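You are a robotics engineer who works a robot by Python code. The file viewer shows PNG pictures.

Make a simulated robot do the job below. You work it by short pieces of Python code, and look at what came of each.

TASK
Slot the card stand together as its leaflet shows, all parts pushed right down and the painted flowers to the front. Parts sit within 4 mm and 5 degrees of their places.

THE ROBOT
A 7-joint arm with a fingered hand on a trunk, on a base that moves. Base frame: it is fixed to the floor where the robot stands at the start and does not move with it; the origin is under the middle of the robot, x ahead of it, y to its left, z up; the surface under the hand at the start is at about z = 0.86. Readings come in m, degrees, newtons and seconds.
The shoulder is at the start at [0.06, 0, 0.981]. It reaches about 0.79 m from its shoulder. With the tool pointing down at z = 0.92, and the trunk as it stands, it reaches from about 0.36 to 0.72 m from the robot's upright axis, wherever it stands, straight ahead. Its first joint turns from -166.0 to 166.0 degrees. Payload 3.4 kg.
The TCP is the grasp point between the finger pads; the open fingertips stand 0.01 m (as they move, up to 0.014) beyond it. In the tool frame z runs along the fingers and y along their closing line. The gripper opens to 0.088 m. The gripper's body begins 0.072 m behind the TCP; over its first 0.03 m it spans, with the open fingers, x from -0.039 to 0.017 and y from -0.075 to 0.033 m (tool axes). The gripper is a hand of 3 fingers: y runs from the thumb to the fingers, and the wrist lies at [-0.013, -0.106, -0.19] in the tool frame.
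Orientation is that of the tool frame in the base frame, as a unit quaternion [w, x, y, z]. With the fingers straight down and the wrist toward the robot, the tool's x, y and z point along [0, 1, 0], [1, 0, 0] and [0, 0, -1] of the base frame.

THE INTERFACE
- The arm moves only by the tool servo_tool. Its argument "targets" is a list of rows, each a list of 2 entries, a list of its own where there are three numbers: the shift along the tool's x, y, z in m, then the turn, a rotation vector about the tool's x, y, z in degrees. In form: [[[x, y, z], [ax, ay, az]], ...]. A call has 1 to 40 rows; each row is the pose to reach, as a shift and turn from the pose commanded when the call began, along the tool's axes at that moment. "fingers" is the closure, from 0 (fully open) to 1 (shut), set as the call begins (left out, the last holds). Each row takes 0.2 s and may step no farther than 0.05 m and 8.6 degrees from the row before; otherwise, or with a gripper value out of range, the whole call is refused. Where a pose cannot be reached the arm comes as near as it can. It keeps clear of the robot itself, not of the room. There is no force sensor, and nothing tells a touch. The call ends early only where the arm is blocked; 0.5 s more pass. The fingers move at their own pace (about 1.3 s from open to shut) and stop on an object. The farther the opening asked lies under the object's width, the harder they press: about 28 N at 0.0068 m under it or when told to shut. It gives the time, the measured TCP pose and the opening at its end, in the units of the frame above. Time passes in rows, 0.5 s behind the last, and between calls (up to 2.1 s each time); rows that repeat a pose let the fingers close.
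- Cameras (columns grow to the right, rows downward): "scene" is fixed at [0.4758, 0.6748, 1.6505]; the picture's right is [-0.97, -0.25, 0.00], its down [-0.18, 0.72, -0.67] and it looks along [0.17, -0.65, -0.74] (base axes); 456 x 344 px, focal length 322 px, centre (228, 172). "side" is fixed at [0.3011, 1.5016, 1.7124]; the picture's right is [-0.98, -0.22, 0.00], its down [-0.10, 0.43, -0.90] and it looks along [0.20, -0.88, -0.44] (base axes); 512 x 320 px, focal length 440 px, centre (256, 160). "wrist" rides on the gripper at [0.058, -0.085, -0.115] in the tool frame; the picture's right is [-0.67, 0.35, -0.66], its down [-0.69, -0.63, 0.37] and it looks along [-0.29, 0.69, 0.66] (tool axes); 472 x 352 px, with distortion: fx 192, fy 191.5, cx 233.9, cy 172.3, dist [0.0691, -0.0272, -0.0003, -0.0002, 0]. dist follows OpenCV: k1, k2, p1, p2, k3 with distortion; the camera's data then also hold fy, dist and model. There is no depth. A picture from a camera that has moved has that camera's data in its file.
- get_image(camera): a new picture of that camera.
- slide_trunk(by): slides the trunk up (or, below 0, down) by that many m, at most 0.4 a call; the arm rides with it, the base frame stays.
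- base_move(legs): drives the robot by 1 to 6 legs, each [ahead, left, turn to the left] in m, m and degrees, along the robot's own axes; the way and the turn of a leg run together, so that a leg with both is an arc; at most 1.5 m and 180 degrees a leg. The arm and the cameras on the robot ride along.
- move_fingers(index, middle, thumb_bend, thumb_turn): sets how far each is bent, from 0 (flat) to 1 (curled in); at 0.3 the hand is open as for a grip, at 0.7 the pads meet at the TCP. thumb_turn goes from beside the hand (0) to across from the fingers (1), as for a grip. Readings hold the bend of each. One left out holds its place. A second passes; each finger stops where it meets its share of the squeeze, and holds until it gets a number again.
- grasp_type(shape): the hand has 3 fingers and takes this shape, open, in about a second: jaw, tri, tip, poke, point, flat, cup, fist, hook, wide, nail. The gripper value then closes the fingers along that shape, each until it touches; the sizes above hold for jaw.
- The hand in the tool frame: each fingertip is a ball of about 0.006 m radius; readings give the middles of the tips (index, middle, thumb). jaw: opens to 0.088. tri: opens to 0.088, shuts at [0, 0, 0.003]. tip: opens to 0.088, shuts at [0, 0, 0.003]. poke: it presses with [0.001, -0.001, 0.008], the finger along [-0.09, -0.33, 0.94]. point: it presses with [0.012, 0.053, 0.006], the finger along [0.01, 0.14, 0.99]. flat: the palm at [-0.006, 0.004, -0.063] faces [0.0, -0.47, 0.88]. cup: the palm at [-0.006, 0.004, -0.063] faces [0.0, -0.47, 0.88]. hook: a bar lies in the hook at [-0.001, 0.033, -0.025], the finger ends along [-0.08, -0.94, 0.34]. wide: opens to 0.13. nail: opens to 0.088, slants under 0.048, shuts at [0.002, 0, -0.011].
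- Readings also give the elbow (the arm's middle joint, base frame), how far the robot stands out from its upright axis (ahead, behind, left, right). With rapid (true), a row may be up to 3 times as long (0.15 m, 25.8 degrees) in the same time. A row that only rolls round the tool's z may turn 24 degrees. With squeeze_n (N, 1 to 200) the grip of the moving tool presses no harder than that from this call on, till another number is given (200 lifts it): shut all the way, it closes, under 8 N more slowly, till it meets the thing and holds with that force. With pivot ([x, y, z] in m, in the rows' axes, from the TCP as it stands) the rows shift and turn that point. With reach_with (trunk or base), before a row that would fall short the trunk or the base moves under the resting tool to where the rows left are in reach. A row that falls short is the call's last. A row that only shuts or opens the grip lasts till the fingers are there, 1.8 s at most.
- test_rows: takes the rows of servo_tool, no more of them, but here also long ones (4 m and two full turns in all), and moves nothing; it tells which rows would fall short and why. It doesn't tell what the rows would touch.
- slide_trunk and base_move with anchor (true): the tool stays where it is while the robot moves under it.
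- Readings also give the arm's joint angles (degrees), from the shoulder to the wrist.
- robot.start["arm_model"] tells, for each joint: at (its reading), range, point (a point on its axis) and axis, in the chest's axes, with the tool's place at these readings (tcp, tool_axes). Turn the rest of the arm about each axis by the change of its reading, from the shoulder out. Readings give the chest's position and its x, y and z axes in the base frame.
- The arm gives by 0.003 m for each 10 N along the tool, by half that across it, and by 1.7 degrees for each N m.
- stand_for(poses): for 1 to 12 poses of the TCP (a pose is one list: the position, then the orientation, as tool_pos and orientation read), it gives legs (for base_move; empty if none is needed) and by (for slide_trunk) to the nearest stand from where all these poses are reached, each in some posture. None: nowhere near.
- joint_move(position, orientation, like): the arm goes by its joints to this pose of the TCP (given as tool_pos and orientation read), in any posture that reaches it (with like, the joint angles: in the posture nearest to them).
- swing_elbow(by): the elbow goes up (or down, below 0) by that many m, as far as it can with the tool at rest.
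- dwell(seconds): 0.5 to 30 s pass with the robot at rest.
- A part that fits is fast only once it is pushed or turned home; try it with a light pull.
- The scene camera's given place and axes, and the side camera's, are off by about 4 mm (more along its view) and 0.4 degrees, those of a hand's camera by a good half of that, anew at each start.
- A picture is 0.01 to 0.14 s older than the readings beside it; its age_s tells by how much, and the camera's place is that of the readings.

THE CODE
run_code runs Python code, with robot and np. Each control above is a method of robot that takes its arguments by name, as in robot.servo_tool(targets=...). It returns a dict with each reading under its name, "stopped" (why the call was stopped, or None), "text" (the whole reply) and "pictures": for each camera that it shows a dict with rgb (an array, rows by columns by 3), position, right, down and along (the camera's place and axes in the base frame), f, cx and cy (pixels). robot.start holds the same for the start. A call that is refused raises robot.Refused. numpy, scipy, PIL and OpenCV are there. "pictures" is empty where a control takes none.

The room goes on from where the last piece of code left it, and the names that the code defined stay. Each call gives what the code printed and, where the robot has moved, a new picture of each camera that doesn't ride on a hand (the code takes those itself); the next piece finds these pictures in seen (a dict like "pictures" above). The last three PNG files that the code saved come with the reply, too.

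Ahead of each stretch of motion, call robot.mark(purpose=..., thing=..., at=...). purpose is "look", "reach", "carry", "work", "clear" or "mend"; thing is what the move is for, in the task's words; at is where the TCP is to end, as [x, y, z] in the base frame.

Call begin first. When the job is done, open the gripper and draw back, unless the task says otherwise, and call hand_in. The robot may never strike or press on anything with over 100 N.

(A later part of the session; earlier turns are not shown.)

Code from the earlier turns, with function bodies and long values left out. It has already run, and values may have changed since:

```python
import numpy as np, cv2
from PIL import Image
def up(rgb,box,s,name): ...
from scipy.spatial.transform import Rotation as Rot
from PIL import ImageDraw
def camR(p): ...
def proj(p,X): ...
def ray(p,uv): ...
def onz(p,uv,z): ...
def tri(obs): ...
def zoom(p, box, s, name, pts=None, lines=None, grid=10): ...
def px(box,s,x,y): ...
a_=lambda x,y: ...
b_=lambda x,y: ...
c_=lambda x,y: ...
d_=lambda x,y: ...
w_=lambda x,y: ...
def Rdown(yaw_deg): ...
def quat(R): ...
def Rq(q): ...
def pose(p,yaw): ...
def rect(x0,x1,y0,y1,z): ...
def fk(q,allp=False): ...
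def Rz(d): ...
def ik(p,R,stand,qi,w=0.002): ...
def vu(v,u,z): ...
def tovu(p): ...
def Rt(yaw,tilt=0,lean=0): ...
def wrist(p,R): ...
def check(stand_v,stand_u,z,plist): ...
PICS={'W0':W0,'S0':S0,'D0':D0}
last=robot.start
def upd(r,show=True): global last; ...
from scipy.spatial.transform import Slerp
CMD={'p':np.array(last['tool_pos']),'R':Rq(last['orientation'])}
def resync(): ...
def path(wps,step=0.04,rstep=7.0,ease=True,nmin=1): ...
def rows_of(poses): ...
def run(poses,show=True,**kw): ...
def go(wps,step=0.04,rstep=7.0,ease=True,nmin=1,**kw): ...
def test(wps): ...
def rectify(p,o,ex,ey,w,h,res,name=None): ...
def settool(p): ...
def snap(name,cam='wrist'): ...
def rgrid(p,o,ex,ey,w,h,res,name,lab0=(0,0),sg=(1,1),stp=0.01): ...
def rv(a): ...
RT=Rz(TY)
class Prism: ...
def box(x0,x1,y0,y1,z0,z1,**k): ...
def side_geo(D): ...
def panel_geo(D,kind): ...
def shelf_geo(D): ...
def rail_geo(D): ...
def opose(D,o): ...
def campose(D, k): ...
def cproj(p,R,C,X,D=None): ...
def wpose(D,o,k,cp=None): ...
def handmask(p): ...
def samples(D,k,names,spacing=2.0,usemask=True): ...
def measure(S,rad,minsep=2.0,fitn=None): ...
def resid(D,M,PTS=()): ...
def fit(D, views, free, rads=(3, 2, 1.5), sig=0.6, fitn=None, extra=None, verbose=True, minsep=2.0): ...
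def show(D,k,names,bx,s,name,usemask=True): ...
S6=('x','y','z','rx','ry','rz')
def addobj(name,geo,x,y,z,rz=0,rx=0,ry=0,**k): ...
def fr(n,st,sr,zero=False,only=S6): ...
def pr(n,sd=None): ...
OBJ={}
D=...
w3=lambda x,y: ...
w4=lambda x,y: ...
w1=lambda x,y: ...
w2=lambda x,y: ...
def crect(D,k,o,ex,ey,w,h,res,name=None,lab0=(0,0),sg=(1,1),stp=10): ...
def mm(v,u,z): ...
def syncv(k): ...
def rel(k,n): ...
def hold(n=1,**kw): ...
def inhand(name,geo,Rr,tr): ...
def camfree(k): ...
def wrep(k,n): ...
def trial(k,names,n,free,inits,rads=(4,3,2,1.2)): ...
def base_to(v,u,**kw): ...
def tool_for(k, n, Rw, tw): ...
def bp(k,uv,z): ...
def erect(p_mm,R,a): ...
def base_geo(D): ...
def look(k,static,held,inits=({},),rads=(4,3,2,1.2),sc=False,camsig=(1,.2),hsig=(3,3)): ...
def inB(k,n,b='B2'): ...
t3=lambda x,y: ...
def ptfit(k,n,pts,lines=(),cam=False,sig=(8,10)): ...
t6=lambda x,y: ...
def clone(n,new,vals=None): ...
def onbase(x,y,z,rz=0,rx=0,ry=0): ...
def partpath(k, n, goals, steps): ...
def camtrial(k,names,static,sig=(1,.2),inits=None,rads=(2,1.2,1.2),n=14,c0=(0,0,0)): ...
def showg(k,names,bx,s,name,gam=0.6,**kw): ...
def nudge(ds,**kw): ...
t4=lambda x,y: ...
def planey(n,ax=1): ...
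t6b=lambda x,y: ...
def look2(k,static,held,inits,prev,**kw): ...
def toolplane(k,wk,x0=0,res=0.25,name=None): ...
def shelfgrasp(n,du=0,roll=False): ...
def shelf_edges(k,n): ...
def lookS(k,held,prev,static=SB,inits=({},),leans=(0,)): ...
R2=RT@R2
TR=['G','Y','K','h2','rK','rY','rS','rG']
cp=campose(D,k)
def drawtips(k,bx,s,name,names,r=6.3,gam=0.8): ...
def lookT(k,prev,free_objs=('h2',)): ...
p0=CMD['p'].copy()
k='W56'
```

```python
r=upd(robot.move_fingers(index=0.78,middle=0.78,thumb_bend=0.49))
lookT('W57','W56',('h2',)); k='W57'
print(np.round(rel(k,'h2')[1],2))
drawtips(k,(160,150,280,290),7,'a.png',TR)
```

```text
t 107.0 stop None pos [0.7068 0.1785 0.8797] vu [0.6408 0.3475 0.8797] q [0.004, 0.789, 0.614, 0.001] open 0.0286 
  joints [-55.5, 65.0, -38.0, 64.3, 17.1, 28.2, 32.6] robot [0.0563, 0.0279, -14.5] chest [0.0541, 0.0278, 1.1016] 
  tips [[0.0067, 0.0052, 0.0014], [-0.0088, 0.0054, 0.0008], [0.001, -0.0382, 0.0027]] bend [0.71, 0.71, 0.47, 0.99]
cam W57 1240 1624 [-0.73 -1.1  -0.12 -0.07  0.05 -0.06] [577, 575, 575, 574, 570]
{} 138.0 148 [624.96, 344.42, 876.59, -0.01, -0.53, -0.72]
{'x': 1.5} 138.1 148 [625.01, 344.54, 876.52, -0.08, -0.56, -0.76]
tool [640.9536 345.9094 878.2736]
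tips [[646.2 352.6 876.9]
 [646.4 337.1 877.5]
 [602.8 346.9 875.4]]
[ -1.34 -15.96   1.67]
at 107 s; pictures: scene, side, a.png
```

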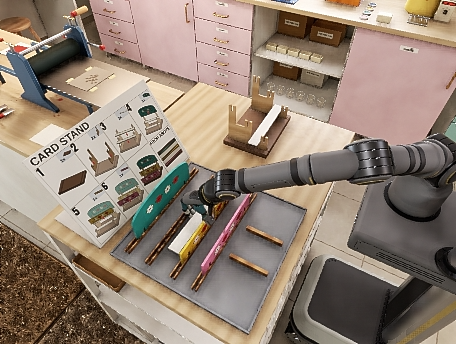

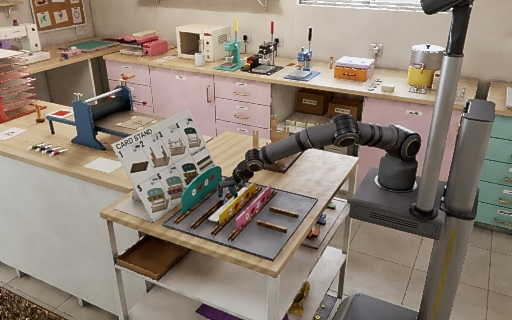

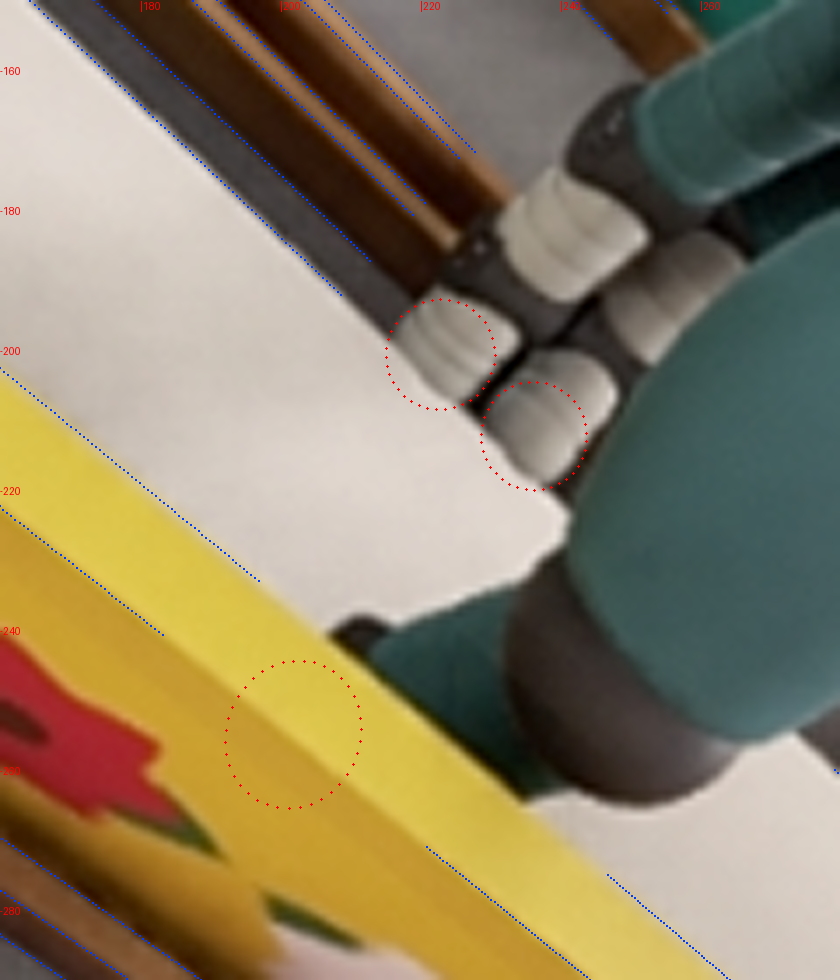

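```python
inhand('h2h','shelf',*rel('W57','h2'))
robot.mark(purpose='carry',thing='second shelf',at=[float(a) for a in tool_for('W57','h2h',*onbase(31,0,76))[0]])
p0=CMD['p'].copy()
run([(p0+mm(-1,0,7),R2),(p0+mm(0,0,18),R2),(p0+mm(2,0,33),R2),(p0+mm(3,0,45),R2)])
k='W58'; snap(k)
TR=['G','Y','K','rK','rY','rS','rG']
camtrial(k,TR+['h2h'],TR,(1.5,.3),n=6)
trial(k,TR+['h2h'],'h2h',fr('h2h',3,3),[{},{'z':1.5},{'rz':1},{'rz':-1}],(4,3,2,1.2))
drawtips(k,(160,150,280,290),7,'a.png',TR+['h2h'])
showg(k,TR+['h2h'],(0,0,472,352),2.6,'b.png',gam=0.8)
```

```text
t 108.3 stop None pos [0.7099 0.1753 0.9216] vu [0.6446 0.3452 0.9216] q [0.003, 0.789, 0.614, -0.001] open 0.0286 
  joints [-55.0, 60.5, -38.4, 63.5, 16.0, 32.7, 31.0] robot [0.0563, 0.0279, -14.5] chest [0.0551, 0.029, 1.1025] 
  tips [[0.0055, 0.0052, 0.0038], [-0.0101, 0.0071, 0.0021], [0.001, -0.0382, 0.0027]] bend [0.71, 0.7, 0.47, 0.99]
  rows 4 err vu mm [-1.2 -1.3 -0.2] rot(tool) [-0.2  -0.33 -0.08]
cam W58 949 1168 [ 0.96 -1.55 -1.42 -0.04  0.05 -0.01] [949, 948, 767, 562, 312]
{} 373.0 443 [-1.0, -15.43, 2.21, 0.12, 1.87, -0.7]
{'z': 1.5} 372.2 442 [-1.0, -15.42, 2.22, 0.11, 1.87, -0.7]
{'rz': 1} 373.0 443 [-1.0, -15.42, 2.21, 0.11, 1.87, -0.7]
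{'rz': -1} 370.1 440 [-1.0, -15.43, 2.21, 0.12, 1.87, -0.7]
at 108 s; pictures: scene, side, a.png, b.png
```

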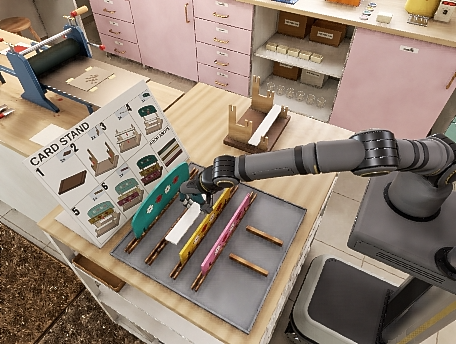

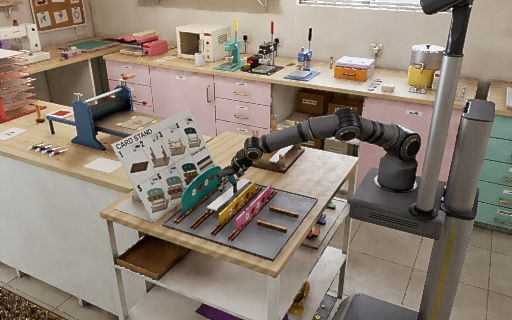

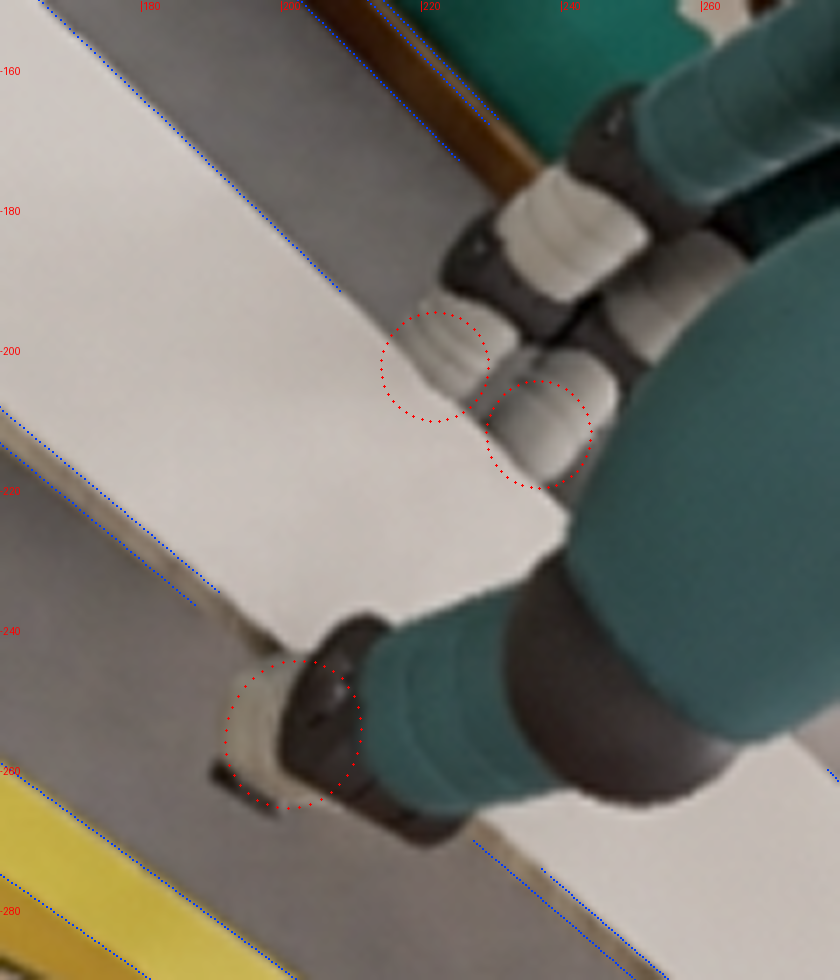

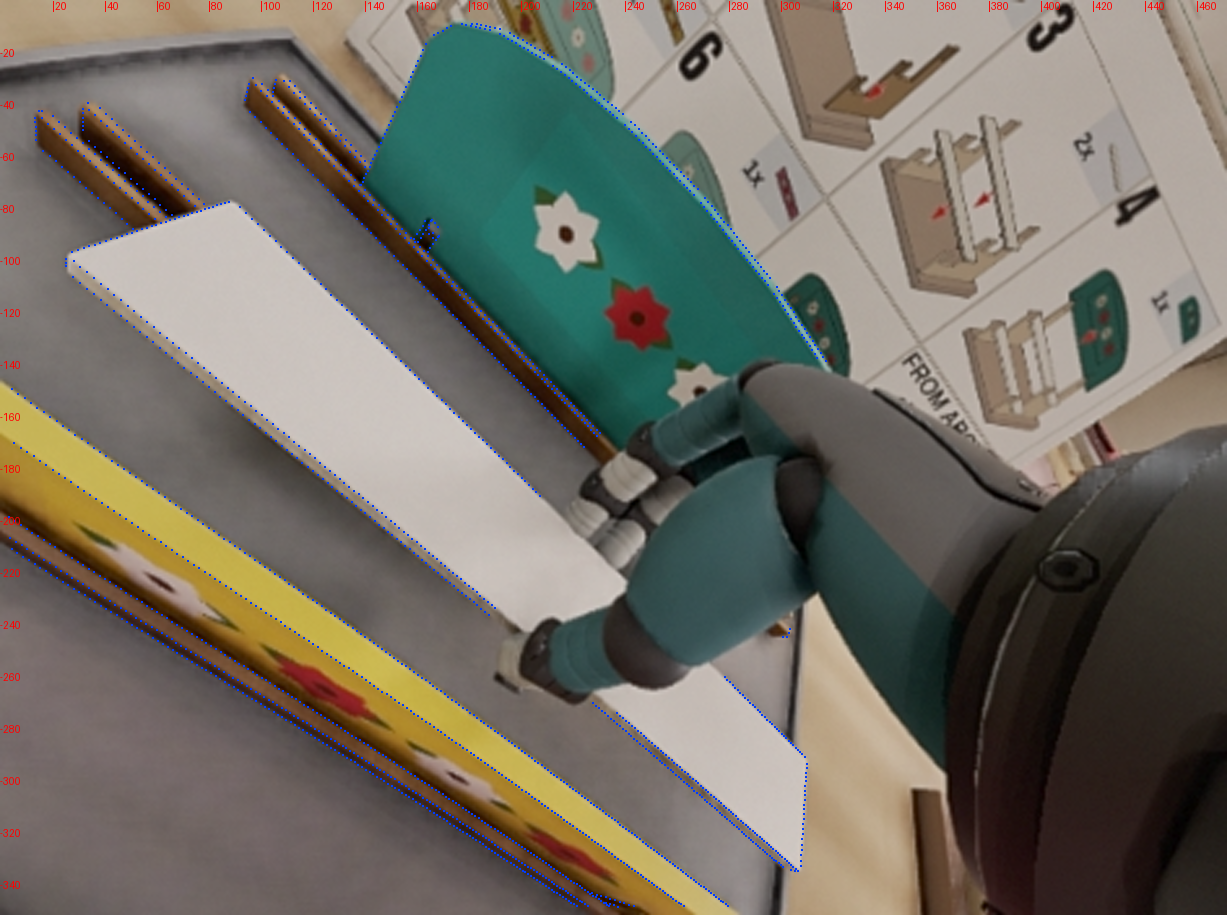

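```python
syncv('W58')
ph,Rh=tool_for('W58','h2h',*onbase(14,0,134))
print(tovu(ph))
sl=Slerp([0,1],Rot.from_matrix([CMD['R'],Rh]))
wps=[(mm(645,335,960),sl(.2).as_matrix()),(mm(643,270,1005),sl(.6).as_matrix()),(mm(642,150,1020),Rh),(mm(650,-50,1018),Rh),(ph,Rh)]
test(wps+[tool_for('W58','h2h',*onbase(31,0,74))])
go(wps,step=0.037)
k='W59'; snap(k)
for a in S6: D[k+'.'+a]=0.
trial(k,['h2h'],'h2h',fr('h2h',3,3),[{},{'ry':1.5},{'ry':-1.5},{'rz':-1.5}],(4,3,2,1.2))
SB=['B2','sL','sR','H1']
camtrial(k,SB+['h2h'],SB,(1.5,.3)); inB(k,'h2h'); shelf_edges(k,'h2h')
showg(k,SB+['h2h'],(0,0,472,352),2.6,'a.png',gam=0.8)
```

```text
[ 0.6766 -0.1094  1.013 ]
every row is in reach
fingertips at the last pose, as now bent (base frame): [[0.65, -0.27, 0.951], [0.649, -0.286, 0.953], [0.607, -0.265, 0.953]]
t 112.5 stop None pos [ 0.6297 -0.2718  1.0145] vu [ 0.6773 -0.1078  1.0145] q [0.012, 0.78, 0.625, -0.015] open 0.0283 
  joints [6.0, 40.0, -19.2, 72.4, 37.1, 37.7, -43.1] robot [0.0563, 0.0279, -14.5] chest [0.0539, 0.0273, 1.1019] 
  tips [[0.0055, 0.0052, 0.0038], [-0.0101, 0.0071, 0.0021], [0.001, -0.0382, 0.0027]] bend [0.71, 0.7, 0.47, 0.99]
  rows 15 err vu mm [0.8 1.6 1.5] rot(tool) [-0.12 -0.14  0.05]
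{} 349.7 436 [-1.4, -15.4, 2.03, 0.65, 2.25, -0.89]
{'ry': 1.5} 349.7 436 [-1.4, -15.4, 2.03, 0.65, 2.25, -0.9]
{'ry': -1.5} 349.8 436 [-1.39, -15.4, 2.04, 0.64, 2.24, -0.89]
{'rz': -1.5} 176.5 357 [-5.46, -17.71, -0.72, 0.43, 4.62, -2.72]
cam W59 454 649 [ 0.17 -1.26 -0.85 -0.1   0.03  0.07] [454, 454, 454, 454, 454]
h2h in base plate frame: pos [ 15.24  -0.2  135.92] yaw,pitch,roll [0.03 0.34 0.23]
  at y 100 front edge [ -2.1  99.8 136.4] rear edge [ 32.5  99.8 136.2]
  at y -100 front edge [  -2.  -100.2  135.6] rear edge [  32.6 -100.2  135.4]
at 113 s; pictures: scene, side, a.png
```

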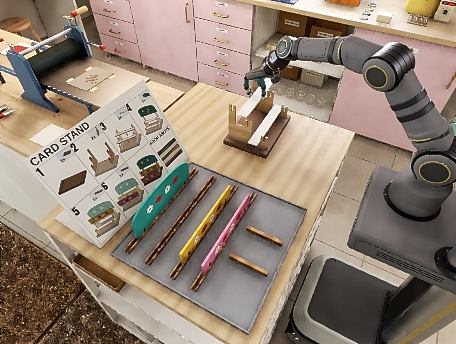

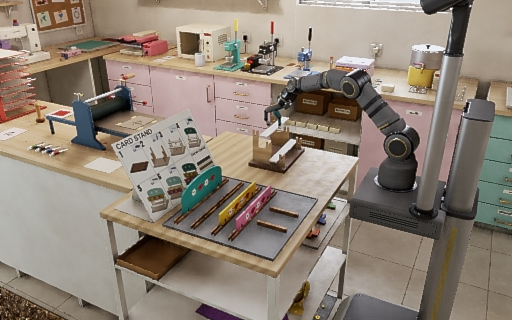

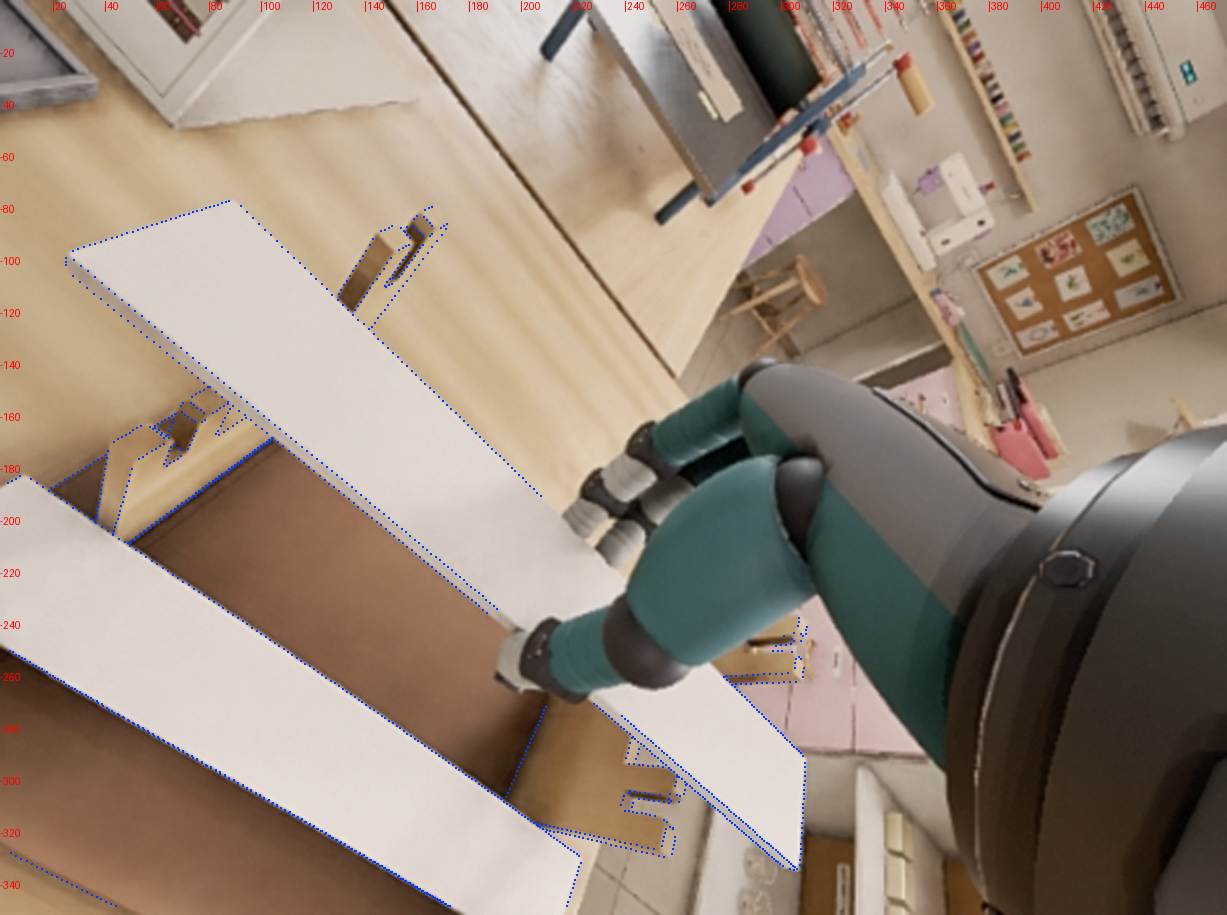

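```python
names=SB+['h2h']
free={**fr(k,1,.2),**fr('sL',.3,.4,only=('x','y','rx')),**fr('sR',.3,.4,only=('x','y','rx')),**fr('H1',.7,.3)}
fit(D,{k:names},free,rads=(1.5,1.2),fitn=SB,verbose=True); pr('sL');pr('sR');pr('H1');pr(k); inB(k,'h2h')
syncv(k)
run(partpath(k,'h2h',[onbase(30.3,0,112,rz=0.0)],[[0.45,0.85,1.0]]))
def lookS(k,held,prev,inits=({},)):
    snap(k); names=SB+[held]
    for a in S6: D[k+'.'+a]=D[prev+'.'+a]
    trial(k,names,held,fr(held,2,2),inits,(3,2,1.2))
    camtrial(k,names,SB,(1.5,.3),c0=[D[prev+'.'+a] for a in 'xyz'],n=10)
    for s_ in ('sL','sR'):
        best=None; base=dict(D)
        for d in (0,-.7,.7):
            D.update(base); D[s_+'.rx']+=d
            fit(D,{k:names},fr(s_,.2,1,only=('x','y','rx')),rads=(2,1.2),fitn=[s_],verbose=False)
            r=np.concatenate(resid(D,fit.M)); sc=np.sum(np.exp(-(r/0.35)**2))
            if best is None or sc>best[0]: best=(sc,dict(D))
        D.update(best[1])
    free={**fr(k,1,.3),**fr('sL',.2,.5,only=('x','y','rx')),**fr('sR',.2,.5,only=('x','y','rx'))}
    fit(D,{k:names},free,rads=(1.5,1.2),fitn=SB,verbose=False)
    r=np.concatenate(resid(D,fit.M)); print('static',round(np.sum(np.exp(-(r/0.35)**2))),len(r)); pr('sL'); pr('sR'); pr(k)
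    print('tool',campose(D,k)[3]); inB(k,held)
lookS('W60','h2h','W59'); k='W60'; shelf_edges(k,'h2h')
showg(k,SB+['h2h'],(0,20,245,235),4.5,'a.png',gam=0.8)
showg(k,SB+['h2h'],(200,215,340,352),7,'b.png',gam=0.8)
```

```text
n 647 med|r| 0.13
sL x=0.55 y=100.12 z=-14.31 rx=-0.07 ry=-0.13 rz=-0.13
sR x=0.52 y=-100.14 z=-14.30 rx=-0.14 ry=0.00 rz=0.00
H1 x=-30.77 y=-0.03 z=31.34 rx=0.10 ry=-0.36 rz=-0.14
W59 x=0.39 y=-1.06 z=-1.08 rx=0.06 ry=0.01 rz=0.00
h2h in base plate frame: pos [ 15.47  -0.03 135.74] yaw,pitch,roll [0.09 0.51 0.21]
t 113.5 stop None pos [ 0.6445 -0.2749  0.9903] vu [ 0.6924 -0.1072  0.9903] q [0.016, 0.78, 0.625, -0.014] open 0.0283 
  joints [6.8, 44.2, -17.8, 69.8, 38.2, 35.3, -43.8] robot [0.0563, 0.0279, -14.5] chest [0.0541, 0.0272, 1.1019] 
  tips [[0.0055, 0.0052, 0.0038], [-0.0101, 0.0071, 0.0021], [0.001, -0.0382, 0.0027]] bend [0.71, 0.7, 0.47, 0.99]
  rows 3 err vu mm [-0.4  1.4 -0.6] rot(tool) [-0.03  0.03 -0.14]
{} 358.6 442 [-1.31, -15.35, 2.12, 0.45, 2.29, -0.87]
cam W60 460 628 [ 1.41 -1.51  1.24  0.12 -0.   -0.  ] [460, 460, 460, 460, 460]
static 489 623
sL x=0.56 y=100.16 z=-14.31 rx=-0.10 ry=-0.13 rz=-0.13
sR x=0.44 y=-100.11 z=-14.30 rx=-0.16 ry=0.00 rz=0.00
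W60 x=1.38 y=-1.44 z=1.25 rx=0.10 ry=-0.02 rz=0.01
tool [ 691.6974 -107.7822  991.1103]
h2h in base plate frame: pos [ 29.26   0.88 112.14] yaw,pitch,roll [ 0.11 -0.14  0.01]
  at y 100 front edge [ 11.8 100.8 112.1] rear edge [ 46.4 100.9 112.2]
  at y -100 front edge [ 12.1 -99.2 112.1] rear edge [ 46.7 -99.1 112.2]
at 114 s; pictures: scene, side, a.png, b.png
```

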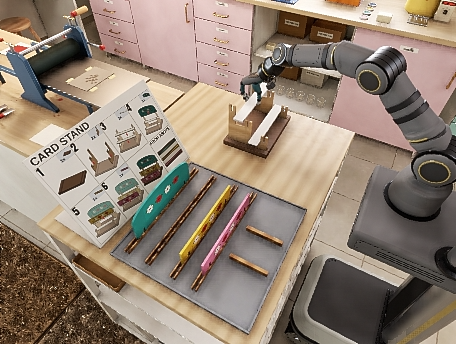

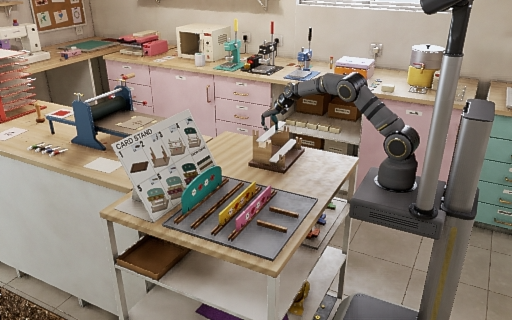

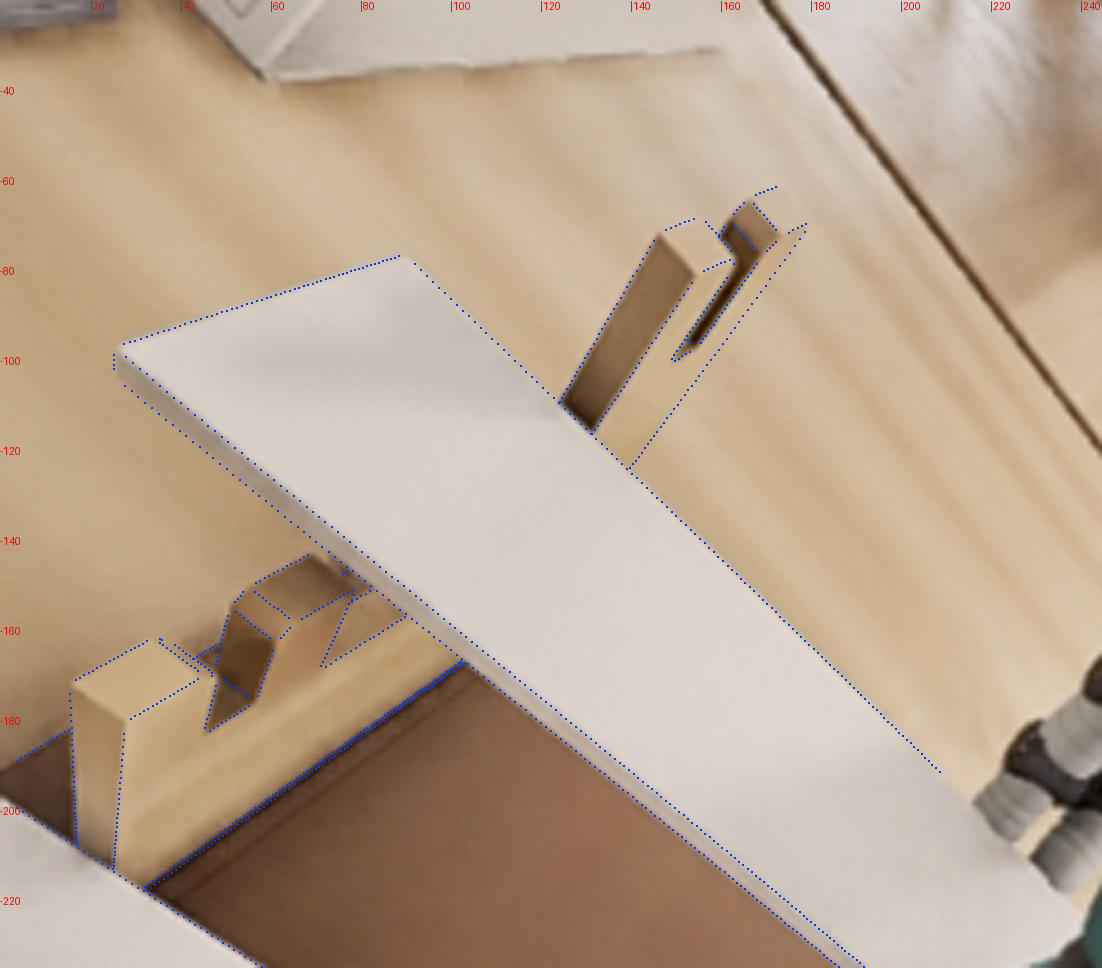

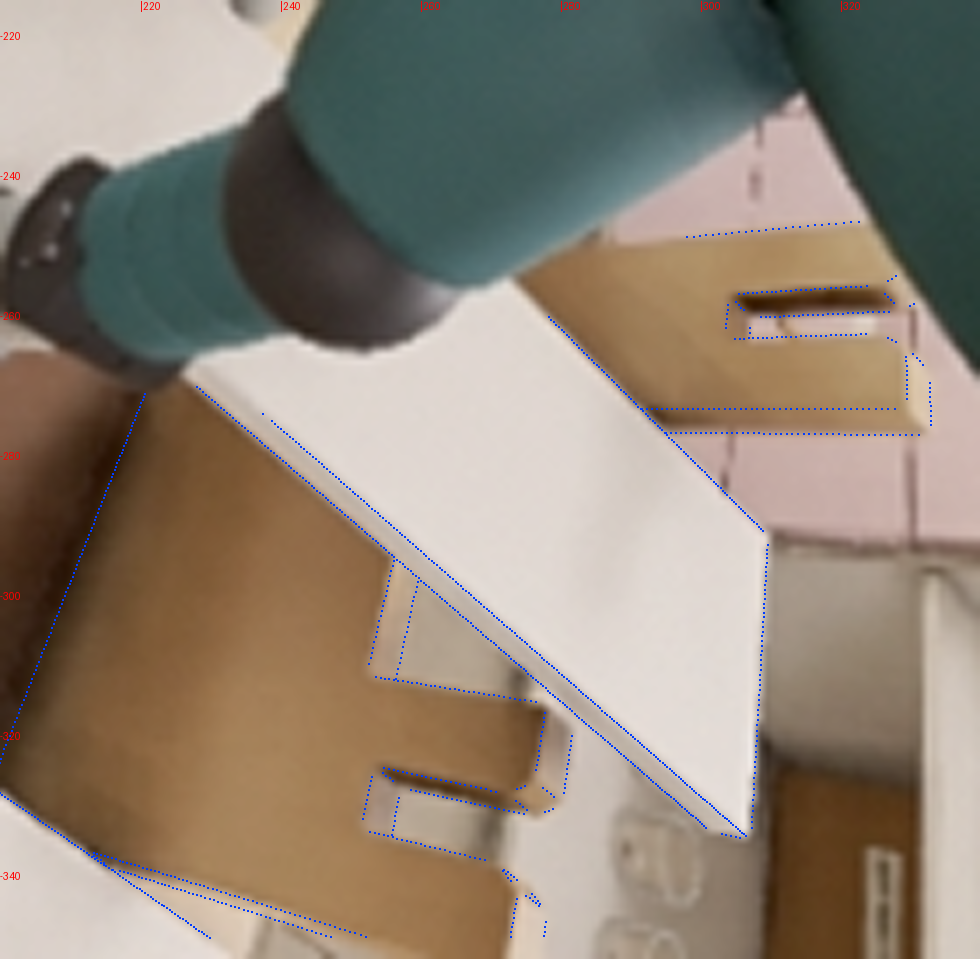

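```python
nudge([(2.0,-0.8,-3.6)])
lookS('W61','h2h','W60'); k='W61'; shelf_edges(k,'h2h')
```

```text
t 114.1 stop None pos [ 0.6438 -0.2738  0.9881] vu [ 0.6915 -0.1063  0.9881] q [0.016, 0.78, 0.625, -0.014] open 0.0283 
  joints [6.9, 44.8, -17.6, 69.4, 38.3, 35.1, -43.8] robot [0.0563, 0.0279, -14.5] chest [0.0541, 0.0272, 1.1019] 
  tips [[0.0055, 0.0052, 0.0038], [-0.0101, 0.0071, 0.0021], [0.001, -0.0382, 0.0027]] bend [0.71, 0.7, 0.47, 0.99]
  rows 1 err vu mm [-3.4  3.   0.8] rot(tool) [-0.03  0.03 -0.14]
{} 354.5 443 [-1.27, -15.32, 2.16, 0.4, 2.18, -0.85]
cam W61 458 629 [ 0.26 -0.14  0.12  0.11 -0.03 -0.04] [458, 327, 310, 293, 293]
static 488 626
sL x=0.51 y=100.10 z=-14.31 rx=-0.08 ry=-0.13 rz=-0.13
sR x=0.43 y=-100.08 z=-14.30 rx=-0.07 ry=0.00 rz=0.00
W61 x=0.20 y=-0.24 z=0.17 rx=0.07 ry=-0.01 rz=-0.04
tool [ 693.0769 -107.9801  987.9343]
h2h in base plate frame: pos [ 30.66   0.68 108.9 ] yaw,pitch,roll [ 0.09 -0.26 -0.04]
  at y 100 front edge [ 13.2 100.7 108.8] rear edge [ 47.8 100.7 108.9]
  at y -100 front edge [ 13.5 -99.3 108.9] rear edge [ 48.1 -99.3 109.1]
at 114 s; pictures: scene, side
```

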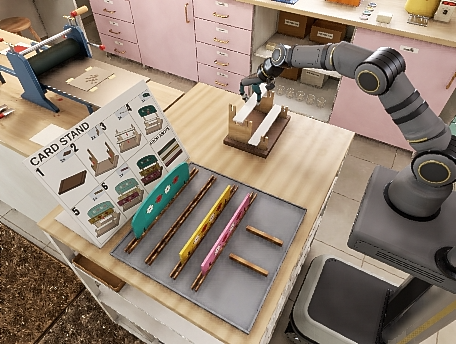

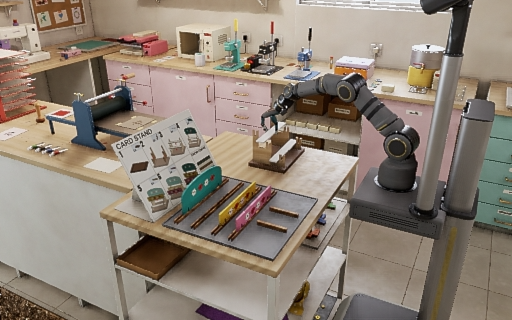

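```python
nudge([(0.9,-0.5,-1.0),(0.9,-0.6,-4.5),(0.9,-0.6,-9.5)])
lookS('W62','h2h','W61',inits=({},{'ry':1.5},{'ry':-1.5})); k='W62'; shelf_edges(k,'h2h')
showg(k,SB+['h2h'],(0,20,245,235),4.5,'a.png',gam=0.8)
showg(k,SB+['h2h'],(200,215,340,352),7,'b.png',gam=0.8)
```

```text
t 115.1 stop None pos [ 0.6447 -0.2772  0.9791] vu [ 0.6932 -0.1094  0.9791] q [0.017, 0.78, 0.625, -0.013] open 0.0283 
  joints [7.4, 45.8, -16.9, 69.3, 38.8, 34.1, -44.6] robot [0.0563, 0.0279, -14.5] chest [0.054, 0.0273, 1.1019] 
  tips [[0.0055, 0.0052, 0.0038], [-0.0101, 0.0071, 0.0021], [0.001, -0.0382, 0.0027]] bend [0.71, 0.7, 0.47, 0.99]
  rows 3 err vu mm [-2.6  0.5  1.3] rot(tool) [-0.19  0.05 -0.14]
{} 330.8 421 [-1.3, -15.3, 2.21, 0.34, 1.84, -0.82]
{'ry': 1.5} 334.1 425 [-1.31, -15.31, 2.2, 0.34, 1.85, -0.83]
{'ry': -1.5} 330.5 421 [-1.29, -15.3, 2.21, 0.33, 1.83, -0.82]
cam W62 468 662 [ 0.7  -1.15  0.07  0.03 -0.02 -0.01] [468, 468, 467, 467, 467]
static 492 659
sL x=0.47 y=100.03 z=-14.31 rx=-0.14 ry=-0.13 rz=-0.13
sR x=0.42 y=-100.10 z=-14.30 rx=0.00 ry=0.00 rz=0.00
W62 x=0.62 y=-1.11 z=0.17 rx=-0.03 ry=-0.06 rz=0.00
tool [ 694.3611 -109.1959  979.0409]
h2h in base plate frame: pos [31.93 -0.6  99.94] yaw,pitch,roll [ 0.03 -0.45 -0.39]
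  at y 100 front edge [14.6 99.4 99.1] rear edge [49.2 99.4 99.4]
  at y -100 front edge [  14.7 -100.6  100.5] rear edge [  49.3 -100.6  100.8]
at 115 s; pictures: scene, side, a.png, b.png
```

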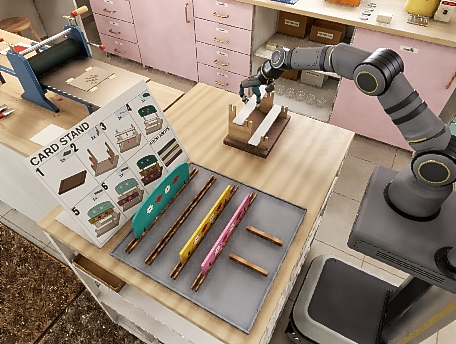

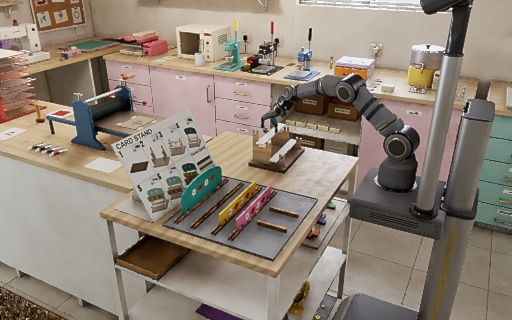

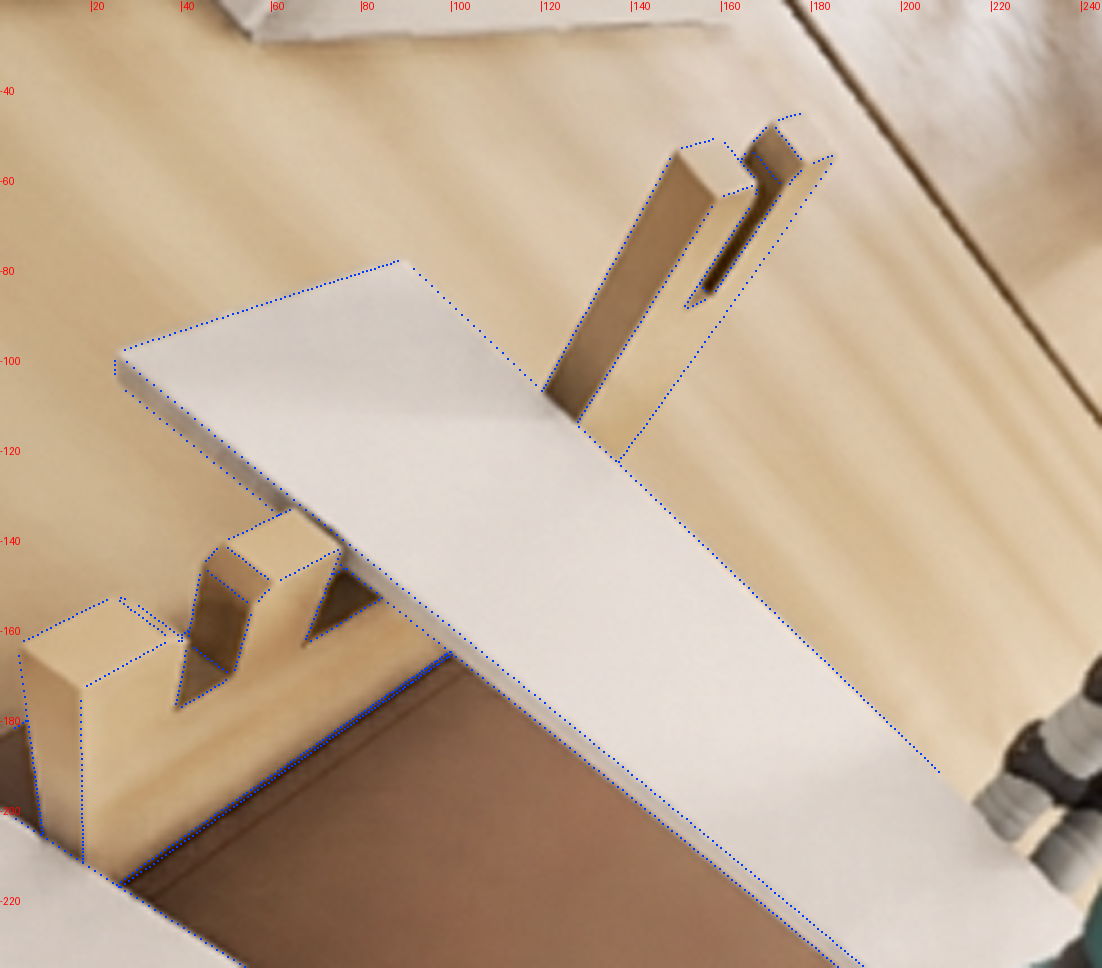

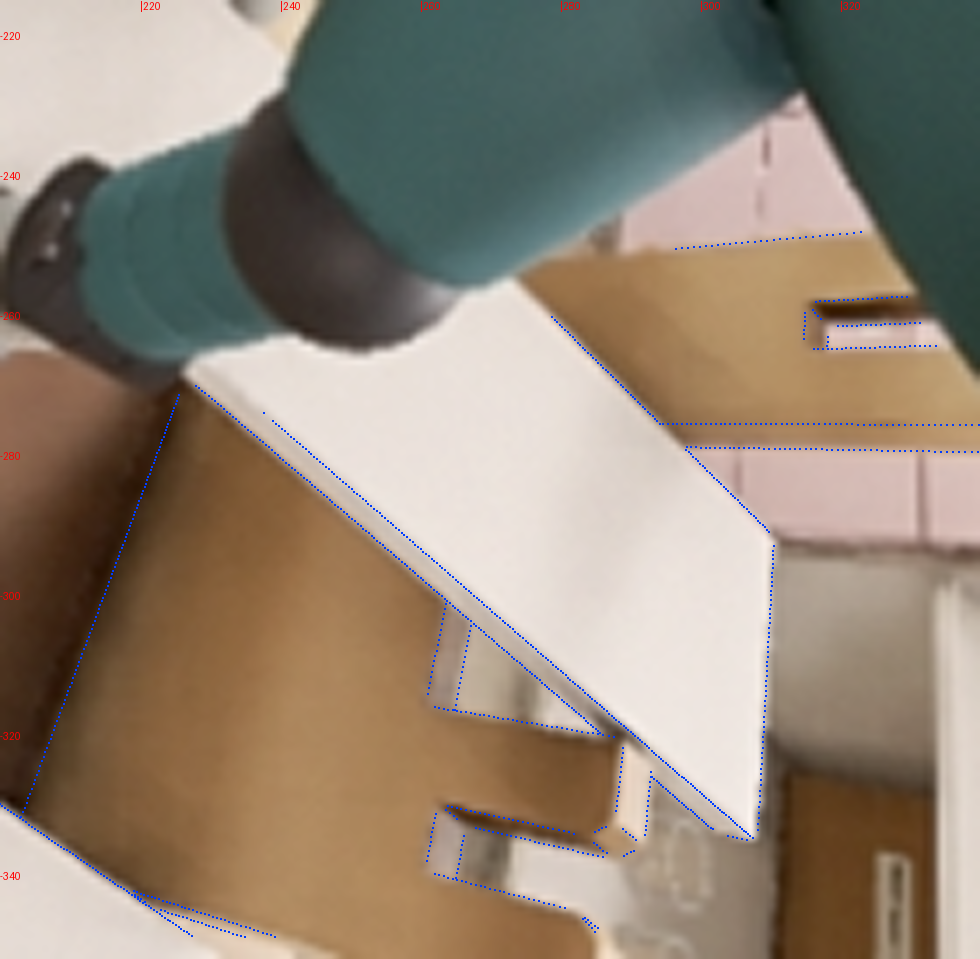

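```python
nudge([(-0.4,0.4,-7.5),(-0.5,0.5,-15.5),(-0.5,0.5,-21),(-0.5,0.5,-25.5)])
lookS('W63','h2h','W62',inits=({},{'ry':1.5},{'ry':-1.5})); k='W63'; shelf_edges(k,'h2h')
showg(k,SB+['h2h'],(0,0,245,215),4.5,'a.png',gam=0.8)
showg(k,SB+['h2h'],(200,215,340,352),7,'b.png',gam=0.8)
```

```text
t 116.4 stop None pos [ 0.6447 -0.2757  0.9554] vu [ 0.6928 -0.1079  0.9554] q [0.017, 0.78, 0.625, -0.013] open 0.0283 
  joints [8.5, 47.4, -14.8, 71.1, 40.1, 30.6, -47.0] robot [0.0563, 0.0279, -14.5] chest [0.0538, 0.0274, 1.102] 
  tips [[0.0053, 0.0063, 0.0033], [-0.0101, 0.0071, 0.0021], [0.0011, -0.0368, 0.0016]] bend [0.71, 0.7, 0.47, 0.99]
  rows 4 err vu mm [-2.4  1.5  3.1] rot(tool) [-0.19  0.05 -0.14]
{} 299.8 390 [-1.08, -15.08, 1.24, 0.79, 2.03, -0.74]
{'ry': 1.5} 298.2 388 [-1.1, -15.08, 1.22, 0.8, 2.04, -0.75]
{'ry': -1.5} 129.9 269 [-7.88, -16.67, -0.17, -0.4, 4.62, -2.73]
cam W63 546 758 [ 1.75 -1.36  0.47 -0.21  0.15 -0.09] [546, 546, 546, 546, 545]
static 578 753
sL x=0.53 y=100.12 z=-14.31 rx=-0.22 ry=-0.13 rz=-0.13
sR x=0.41 y=-100.10 z=-14.30 rx=0.10 ry=0.00 rz=0.00
W63 x=1.71 y=-1.18 z=0.62 rx=-0.23 ry=0.06 rz=-0.05
tool [ 693.1302 -107.808   954.1935]
h2h in base plate frame: pos [30.96  1.09 76.03] yaw,pitch,roll [-0.   -0.06 -0.18]
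  at y 100 front edge [ 13.7 101.1  75.7] rear edge [ 48.3 101.1  75.7]
  at y -100 front edge [ 13.7 -98.9  76.3] rear edge [ 48.3 -98.9  76.4]
at 116 s; pictures: scene, side, a.png, b.png
```

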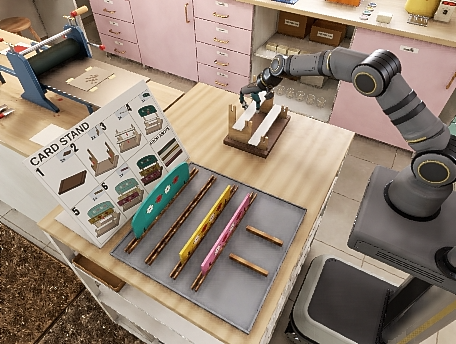

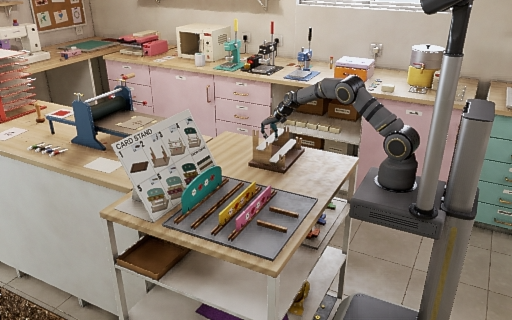

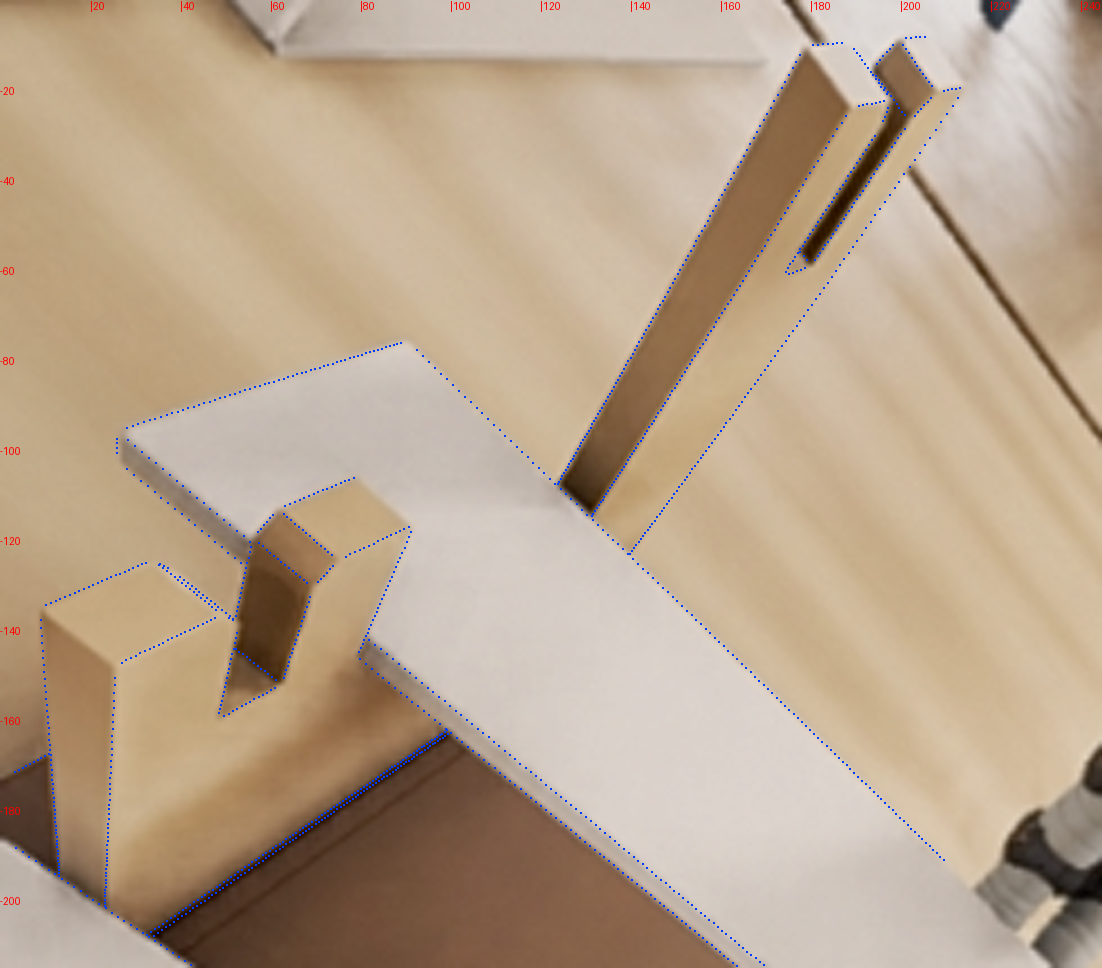

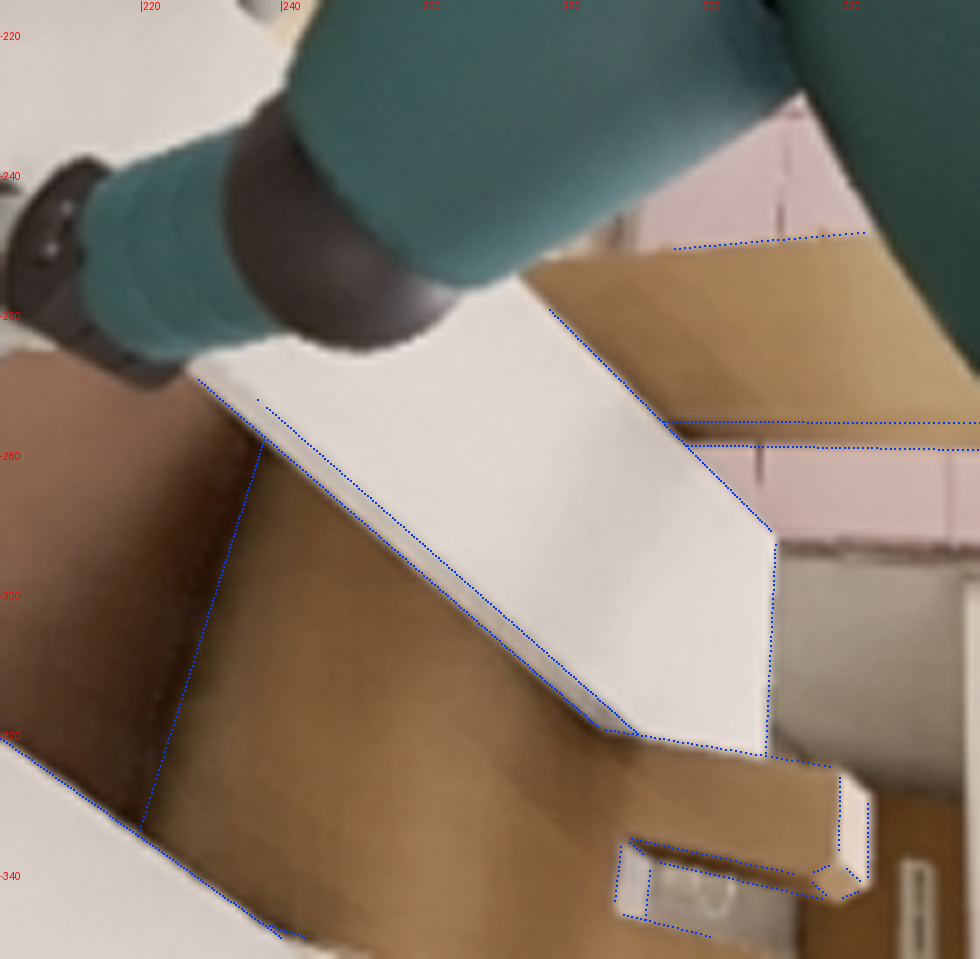

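```python
t,e=inB('W63','h2h'); addobj('H2','shelf',t[0],t[1],t[2],rz=e[0],parent='B2'); SB=['B2','sL','sR','H1','H2']
robot.mark(purpose='clear',thing='second shelf',at=[float(a) for a in mm(690,-108,1000)])
r=upd(robot.move_fingers(index=0.55,middle=0.55,thumb_bend=0.33))
```

```text
h2h in base plate frame: pos [30.96  1.09 76.03] yaw,pitch,roll [-0.   -0.06 -0.18]
t 117.7 stop None pos [ 0.6437 -0.2766  0.9529] vu [ 0.6921 -0.109   0.9529] q [0.016, 0.78, 0.625, -0.014] open 0.0496 
  joints [8.6, 47.5, -14.7, 71.1, 40.1, 30.5, -47.2] robot [0.0563, 0.0279, -14.5] chest [0.0539, 0.0273, 1.1019] 
  tips [[0.0052, 0.0175, 0.0029], [-0.0087, 0.0193, 0.0032], [-0.0009, -0.0474, 0.0021]] bend [0.61, 0.58, 0.34, 0.99]
at 118 s; pictures: scene, side
```

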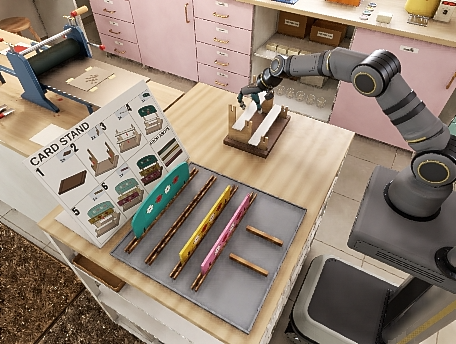

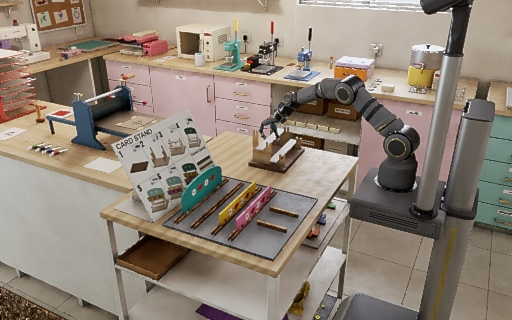

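```python
for n in ['s1h','s1n','s2h','h1h','h2h']:
    Rr,tr=opose(D,OBJ[n]); print(n,np.round(tr,1),'\n',np.round(Rr,3))
print(robot.start['arm_model'])
```

```text
s1h [35.1  0.6 66.5] 
 [[-0.923 -0.055 -0.382]
 [-0.053  0.998 -0.016]
 [ 0.382  0.005 -0.924]]
s1n [98.  -1.3 11. ] 
 [[ 0.018  0.131 -0.991]
 [ 0.999 -0.042  0.013]
 [-0.04  -0.99  -0.132]]
s2h [-31.1  -3.8  62.9] 
 [[ 0.956  0.076  0.282]
 [ 0.069 -0.997  0.034]
 [ 0.284 -0.013 -0.959]]
h1h [-5.4 -0.7 -0.7] 
 [[-0.005  1.    -0.009]
 [ 1.     0.005 -0.003]
 [-0.002 -0.009 -1.   ]]
h2h [ -1.1 -15.1   1.2] 
 [[-0.001  0.999 -0.039]
 [ 1.     0.002  0.01 ]
 [ 0.01  -0.039 -0.999]]
{'at': [22.89, -9.08, -34.58, 85.42, 25.87, 81.75, -57.15], 'range': [[-164.0, 164.0], [-84.0, 118.0], [-147.0, 147.0], [2.0, 147.0], [-164.0, 164.0], [-115.0, 115.0], [-172.0, 172.0]], 'point': [[0.0606, -0.0002, -0.1532], [0.0607, -0.0002, 0.0003], [0.0494, 0.0046, 0.0775], [0.0412, -0.013, 0.2619], [0.086, -0.0913, 0.3159], [0.1948, -0.2669, 0.3598], [0.2369, -0.2669, 0.3039]], 'axis': [[-0.0007, 0.0002, -1.0], [0.3889, 0.9213, -0.0001], [-0.1447, 0.0612, 0.9876], [0.8366, 0.5406, 0.089], [0.5152, -0.8315, 0.2078], [0.6714, 0.5423, 0.5052], [0.6011, 0.0002, -0.7991]], 'slides': [False, False, False, False, False, False, False], 'tcp': [0.3006, -0.2542, 0.1699], 'tool_axes': [[0.0001, 1.0, 0.0003], [1.0, -0.0001, -0.0008], [-0.0008, 0.0003, -1.0]]}
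at 118 s; pictures: none, as the robot has not moved
```

```python
def panelgrasp(n,H,depth=17,nx=-0.05,nz=0.008,y0=-1.2):
    Ro,to=opose(D,OBJ[n]); a=np.array([nx,1,nz]); a/=np.linalg.norm(a); c=np.array([0,0,-1.]); c-=a*(a@c); c/=np.linalg.norm(c)
    Rr=np.stack([a,np.cross(c,a),c],1); R=Ro@Rr.T
    gp=Ro@np.array([0,0,H-depth])+to      # point of the mid-plane at the TCP's level
    t=gp-R@np.array([-1.0,y0,0]); return t,RT@R
tG,RG=panelgrasp('G',114.7); print(tG)
robot.mark(purpose='reach',thing='green panel',at=[float(a) for a in mm(*tG)])
syncv('W63'); CMD['p']=CMD['p']+mm(0,0,-1.5)
p0=tovu(CMD['p'])*1000
sl=Slerp([0,1],Rot.from_matrix([CMD['R'],RG]))
wps=[(mm(p0[0]-2,p0[1],p0[2]+40),CMD['R']),(mm(680,-85,1048),sl(.3).as_matrix()),(mm(685,30,1055),sl(.7).as_matrix()),(mm(715,190,1030),RG)]
test(wps)
```

```text
[738.3957 357.3598 961.7608]
every row is in reach
fingertips at the last pose, as now bent (base frame): [[0.758, 0.009, 1.027], [0.758, -0.005, 1.027], [0.692, 0.015, 1.028]]
at 118 s; pictures: scene, side
```

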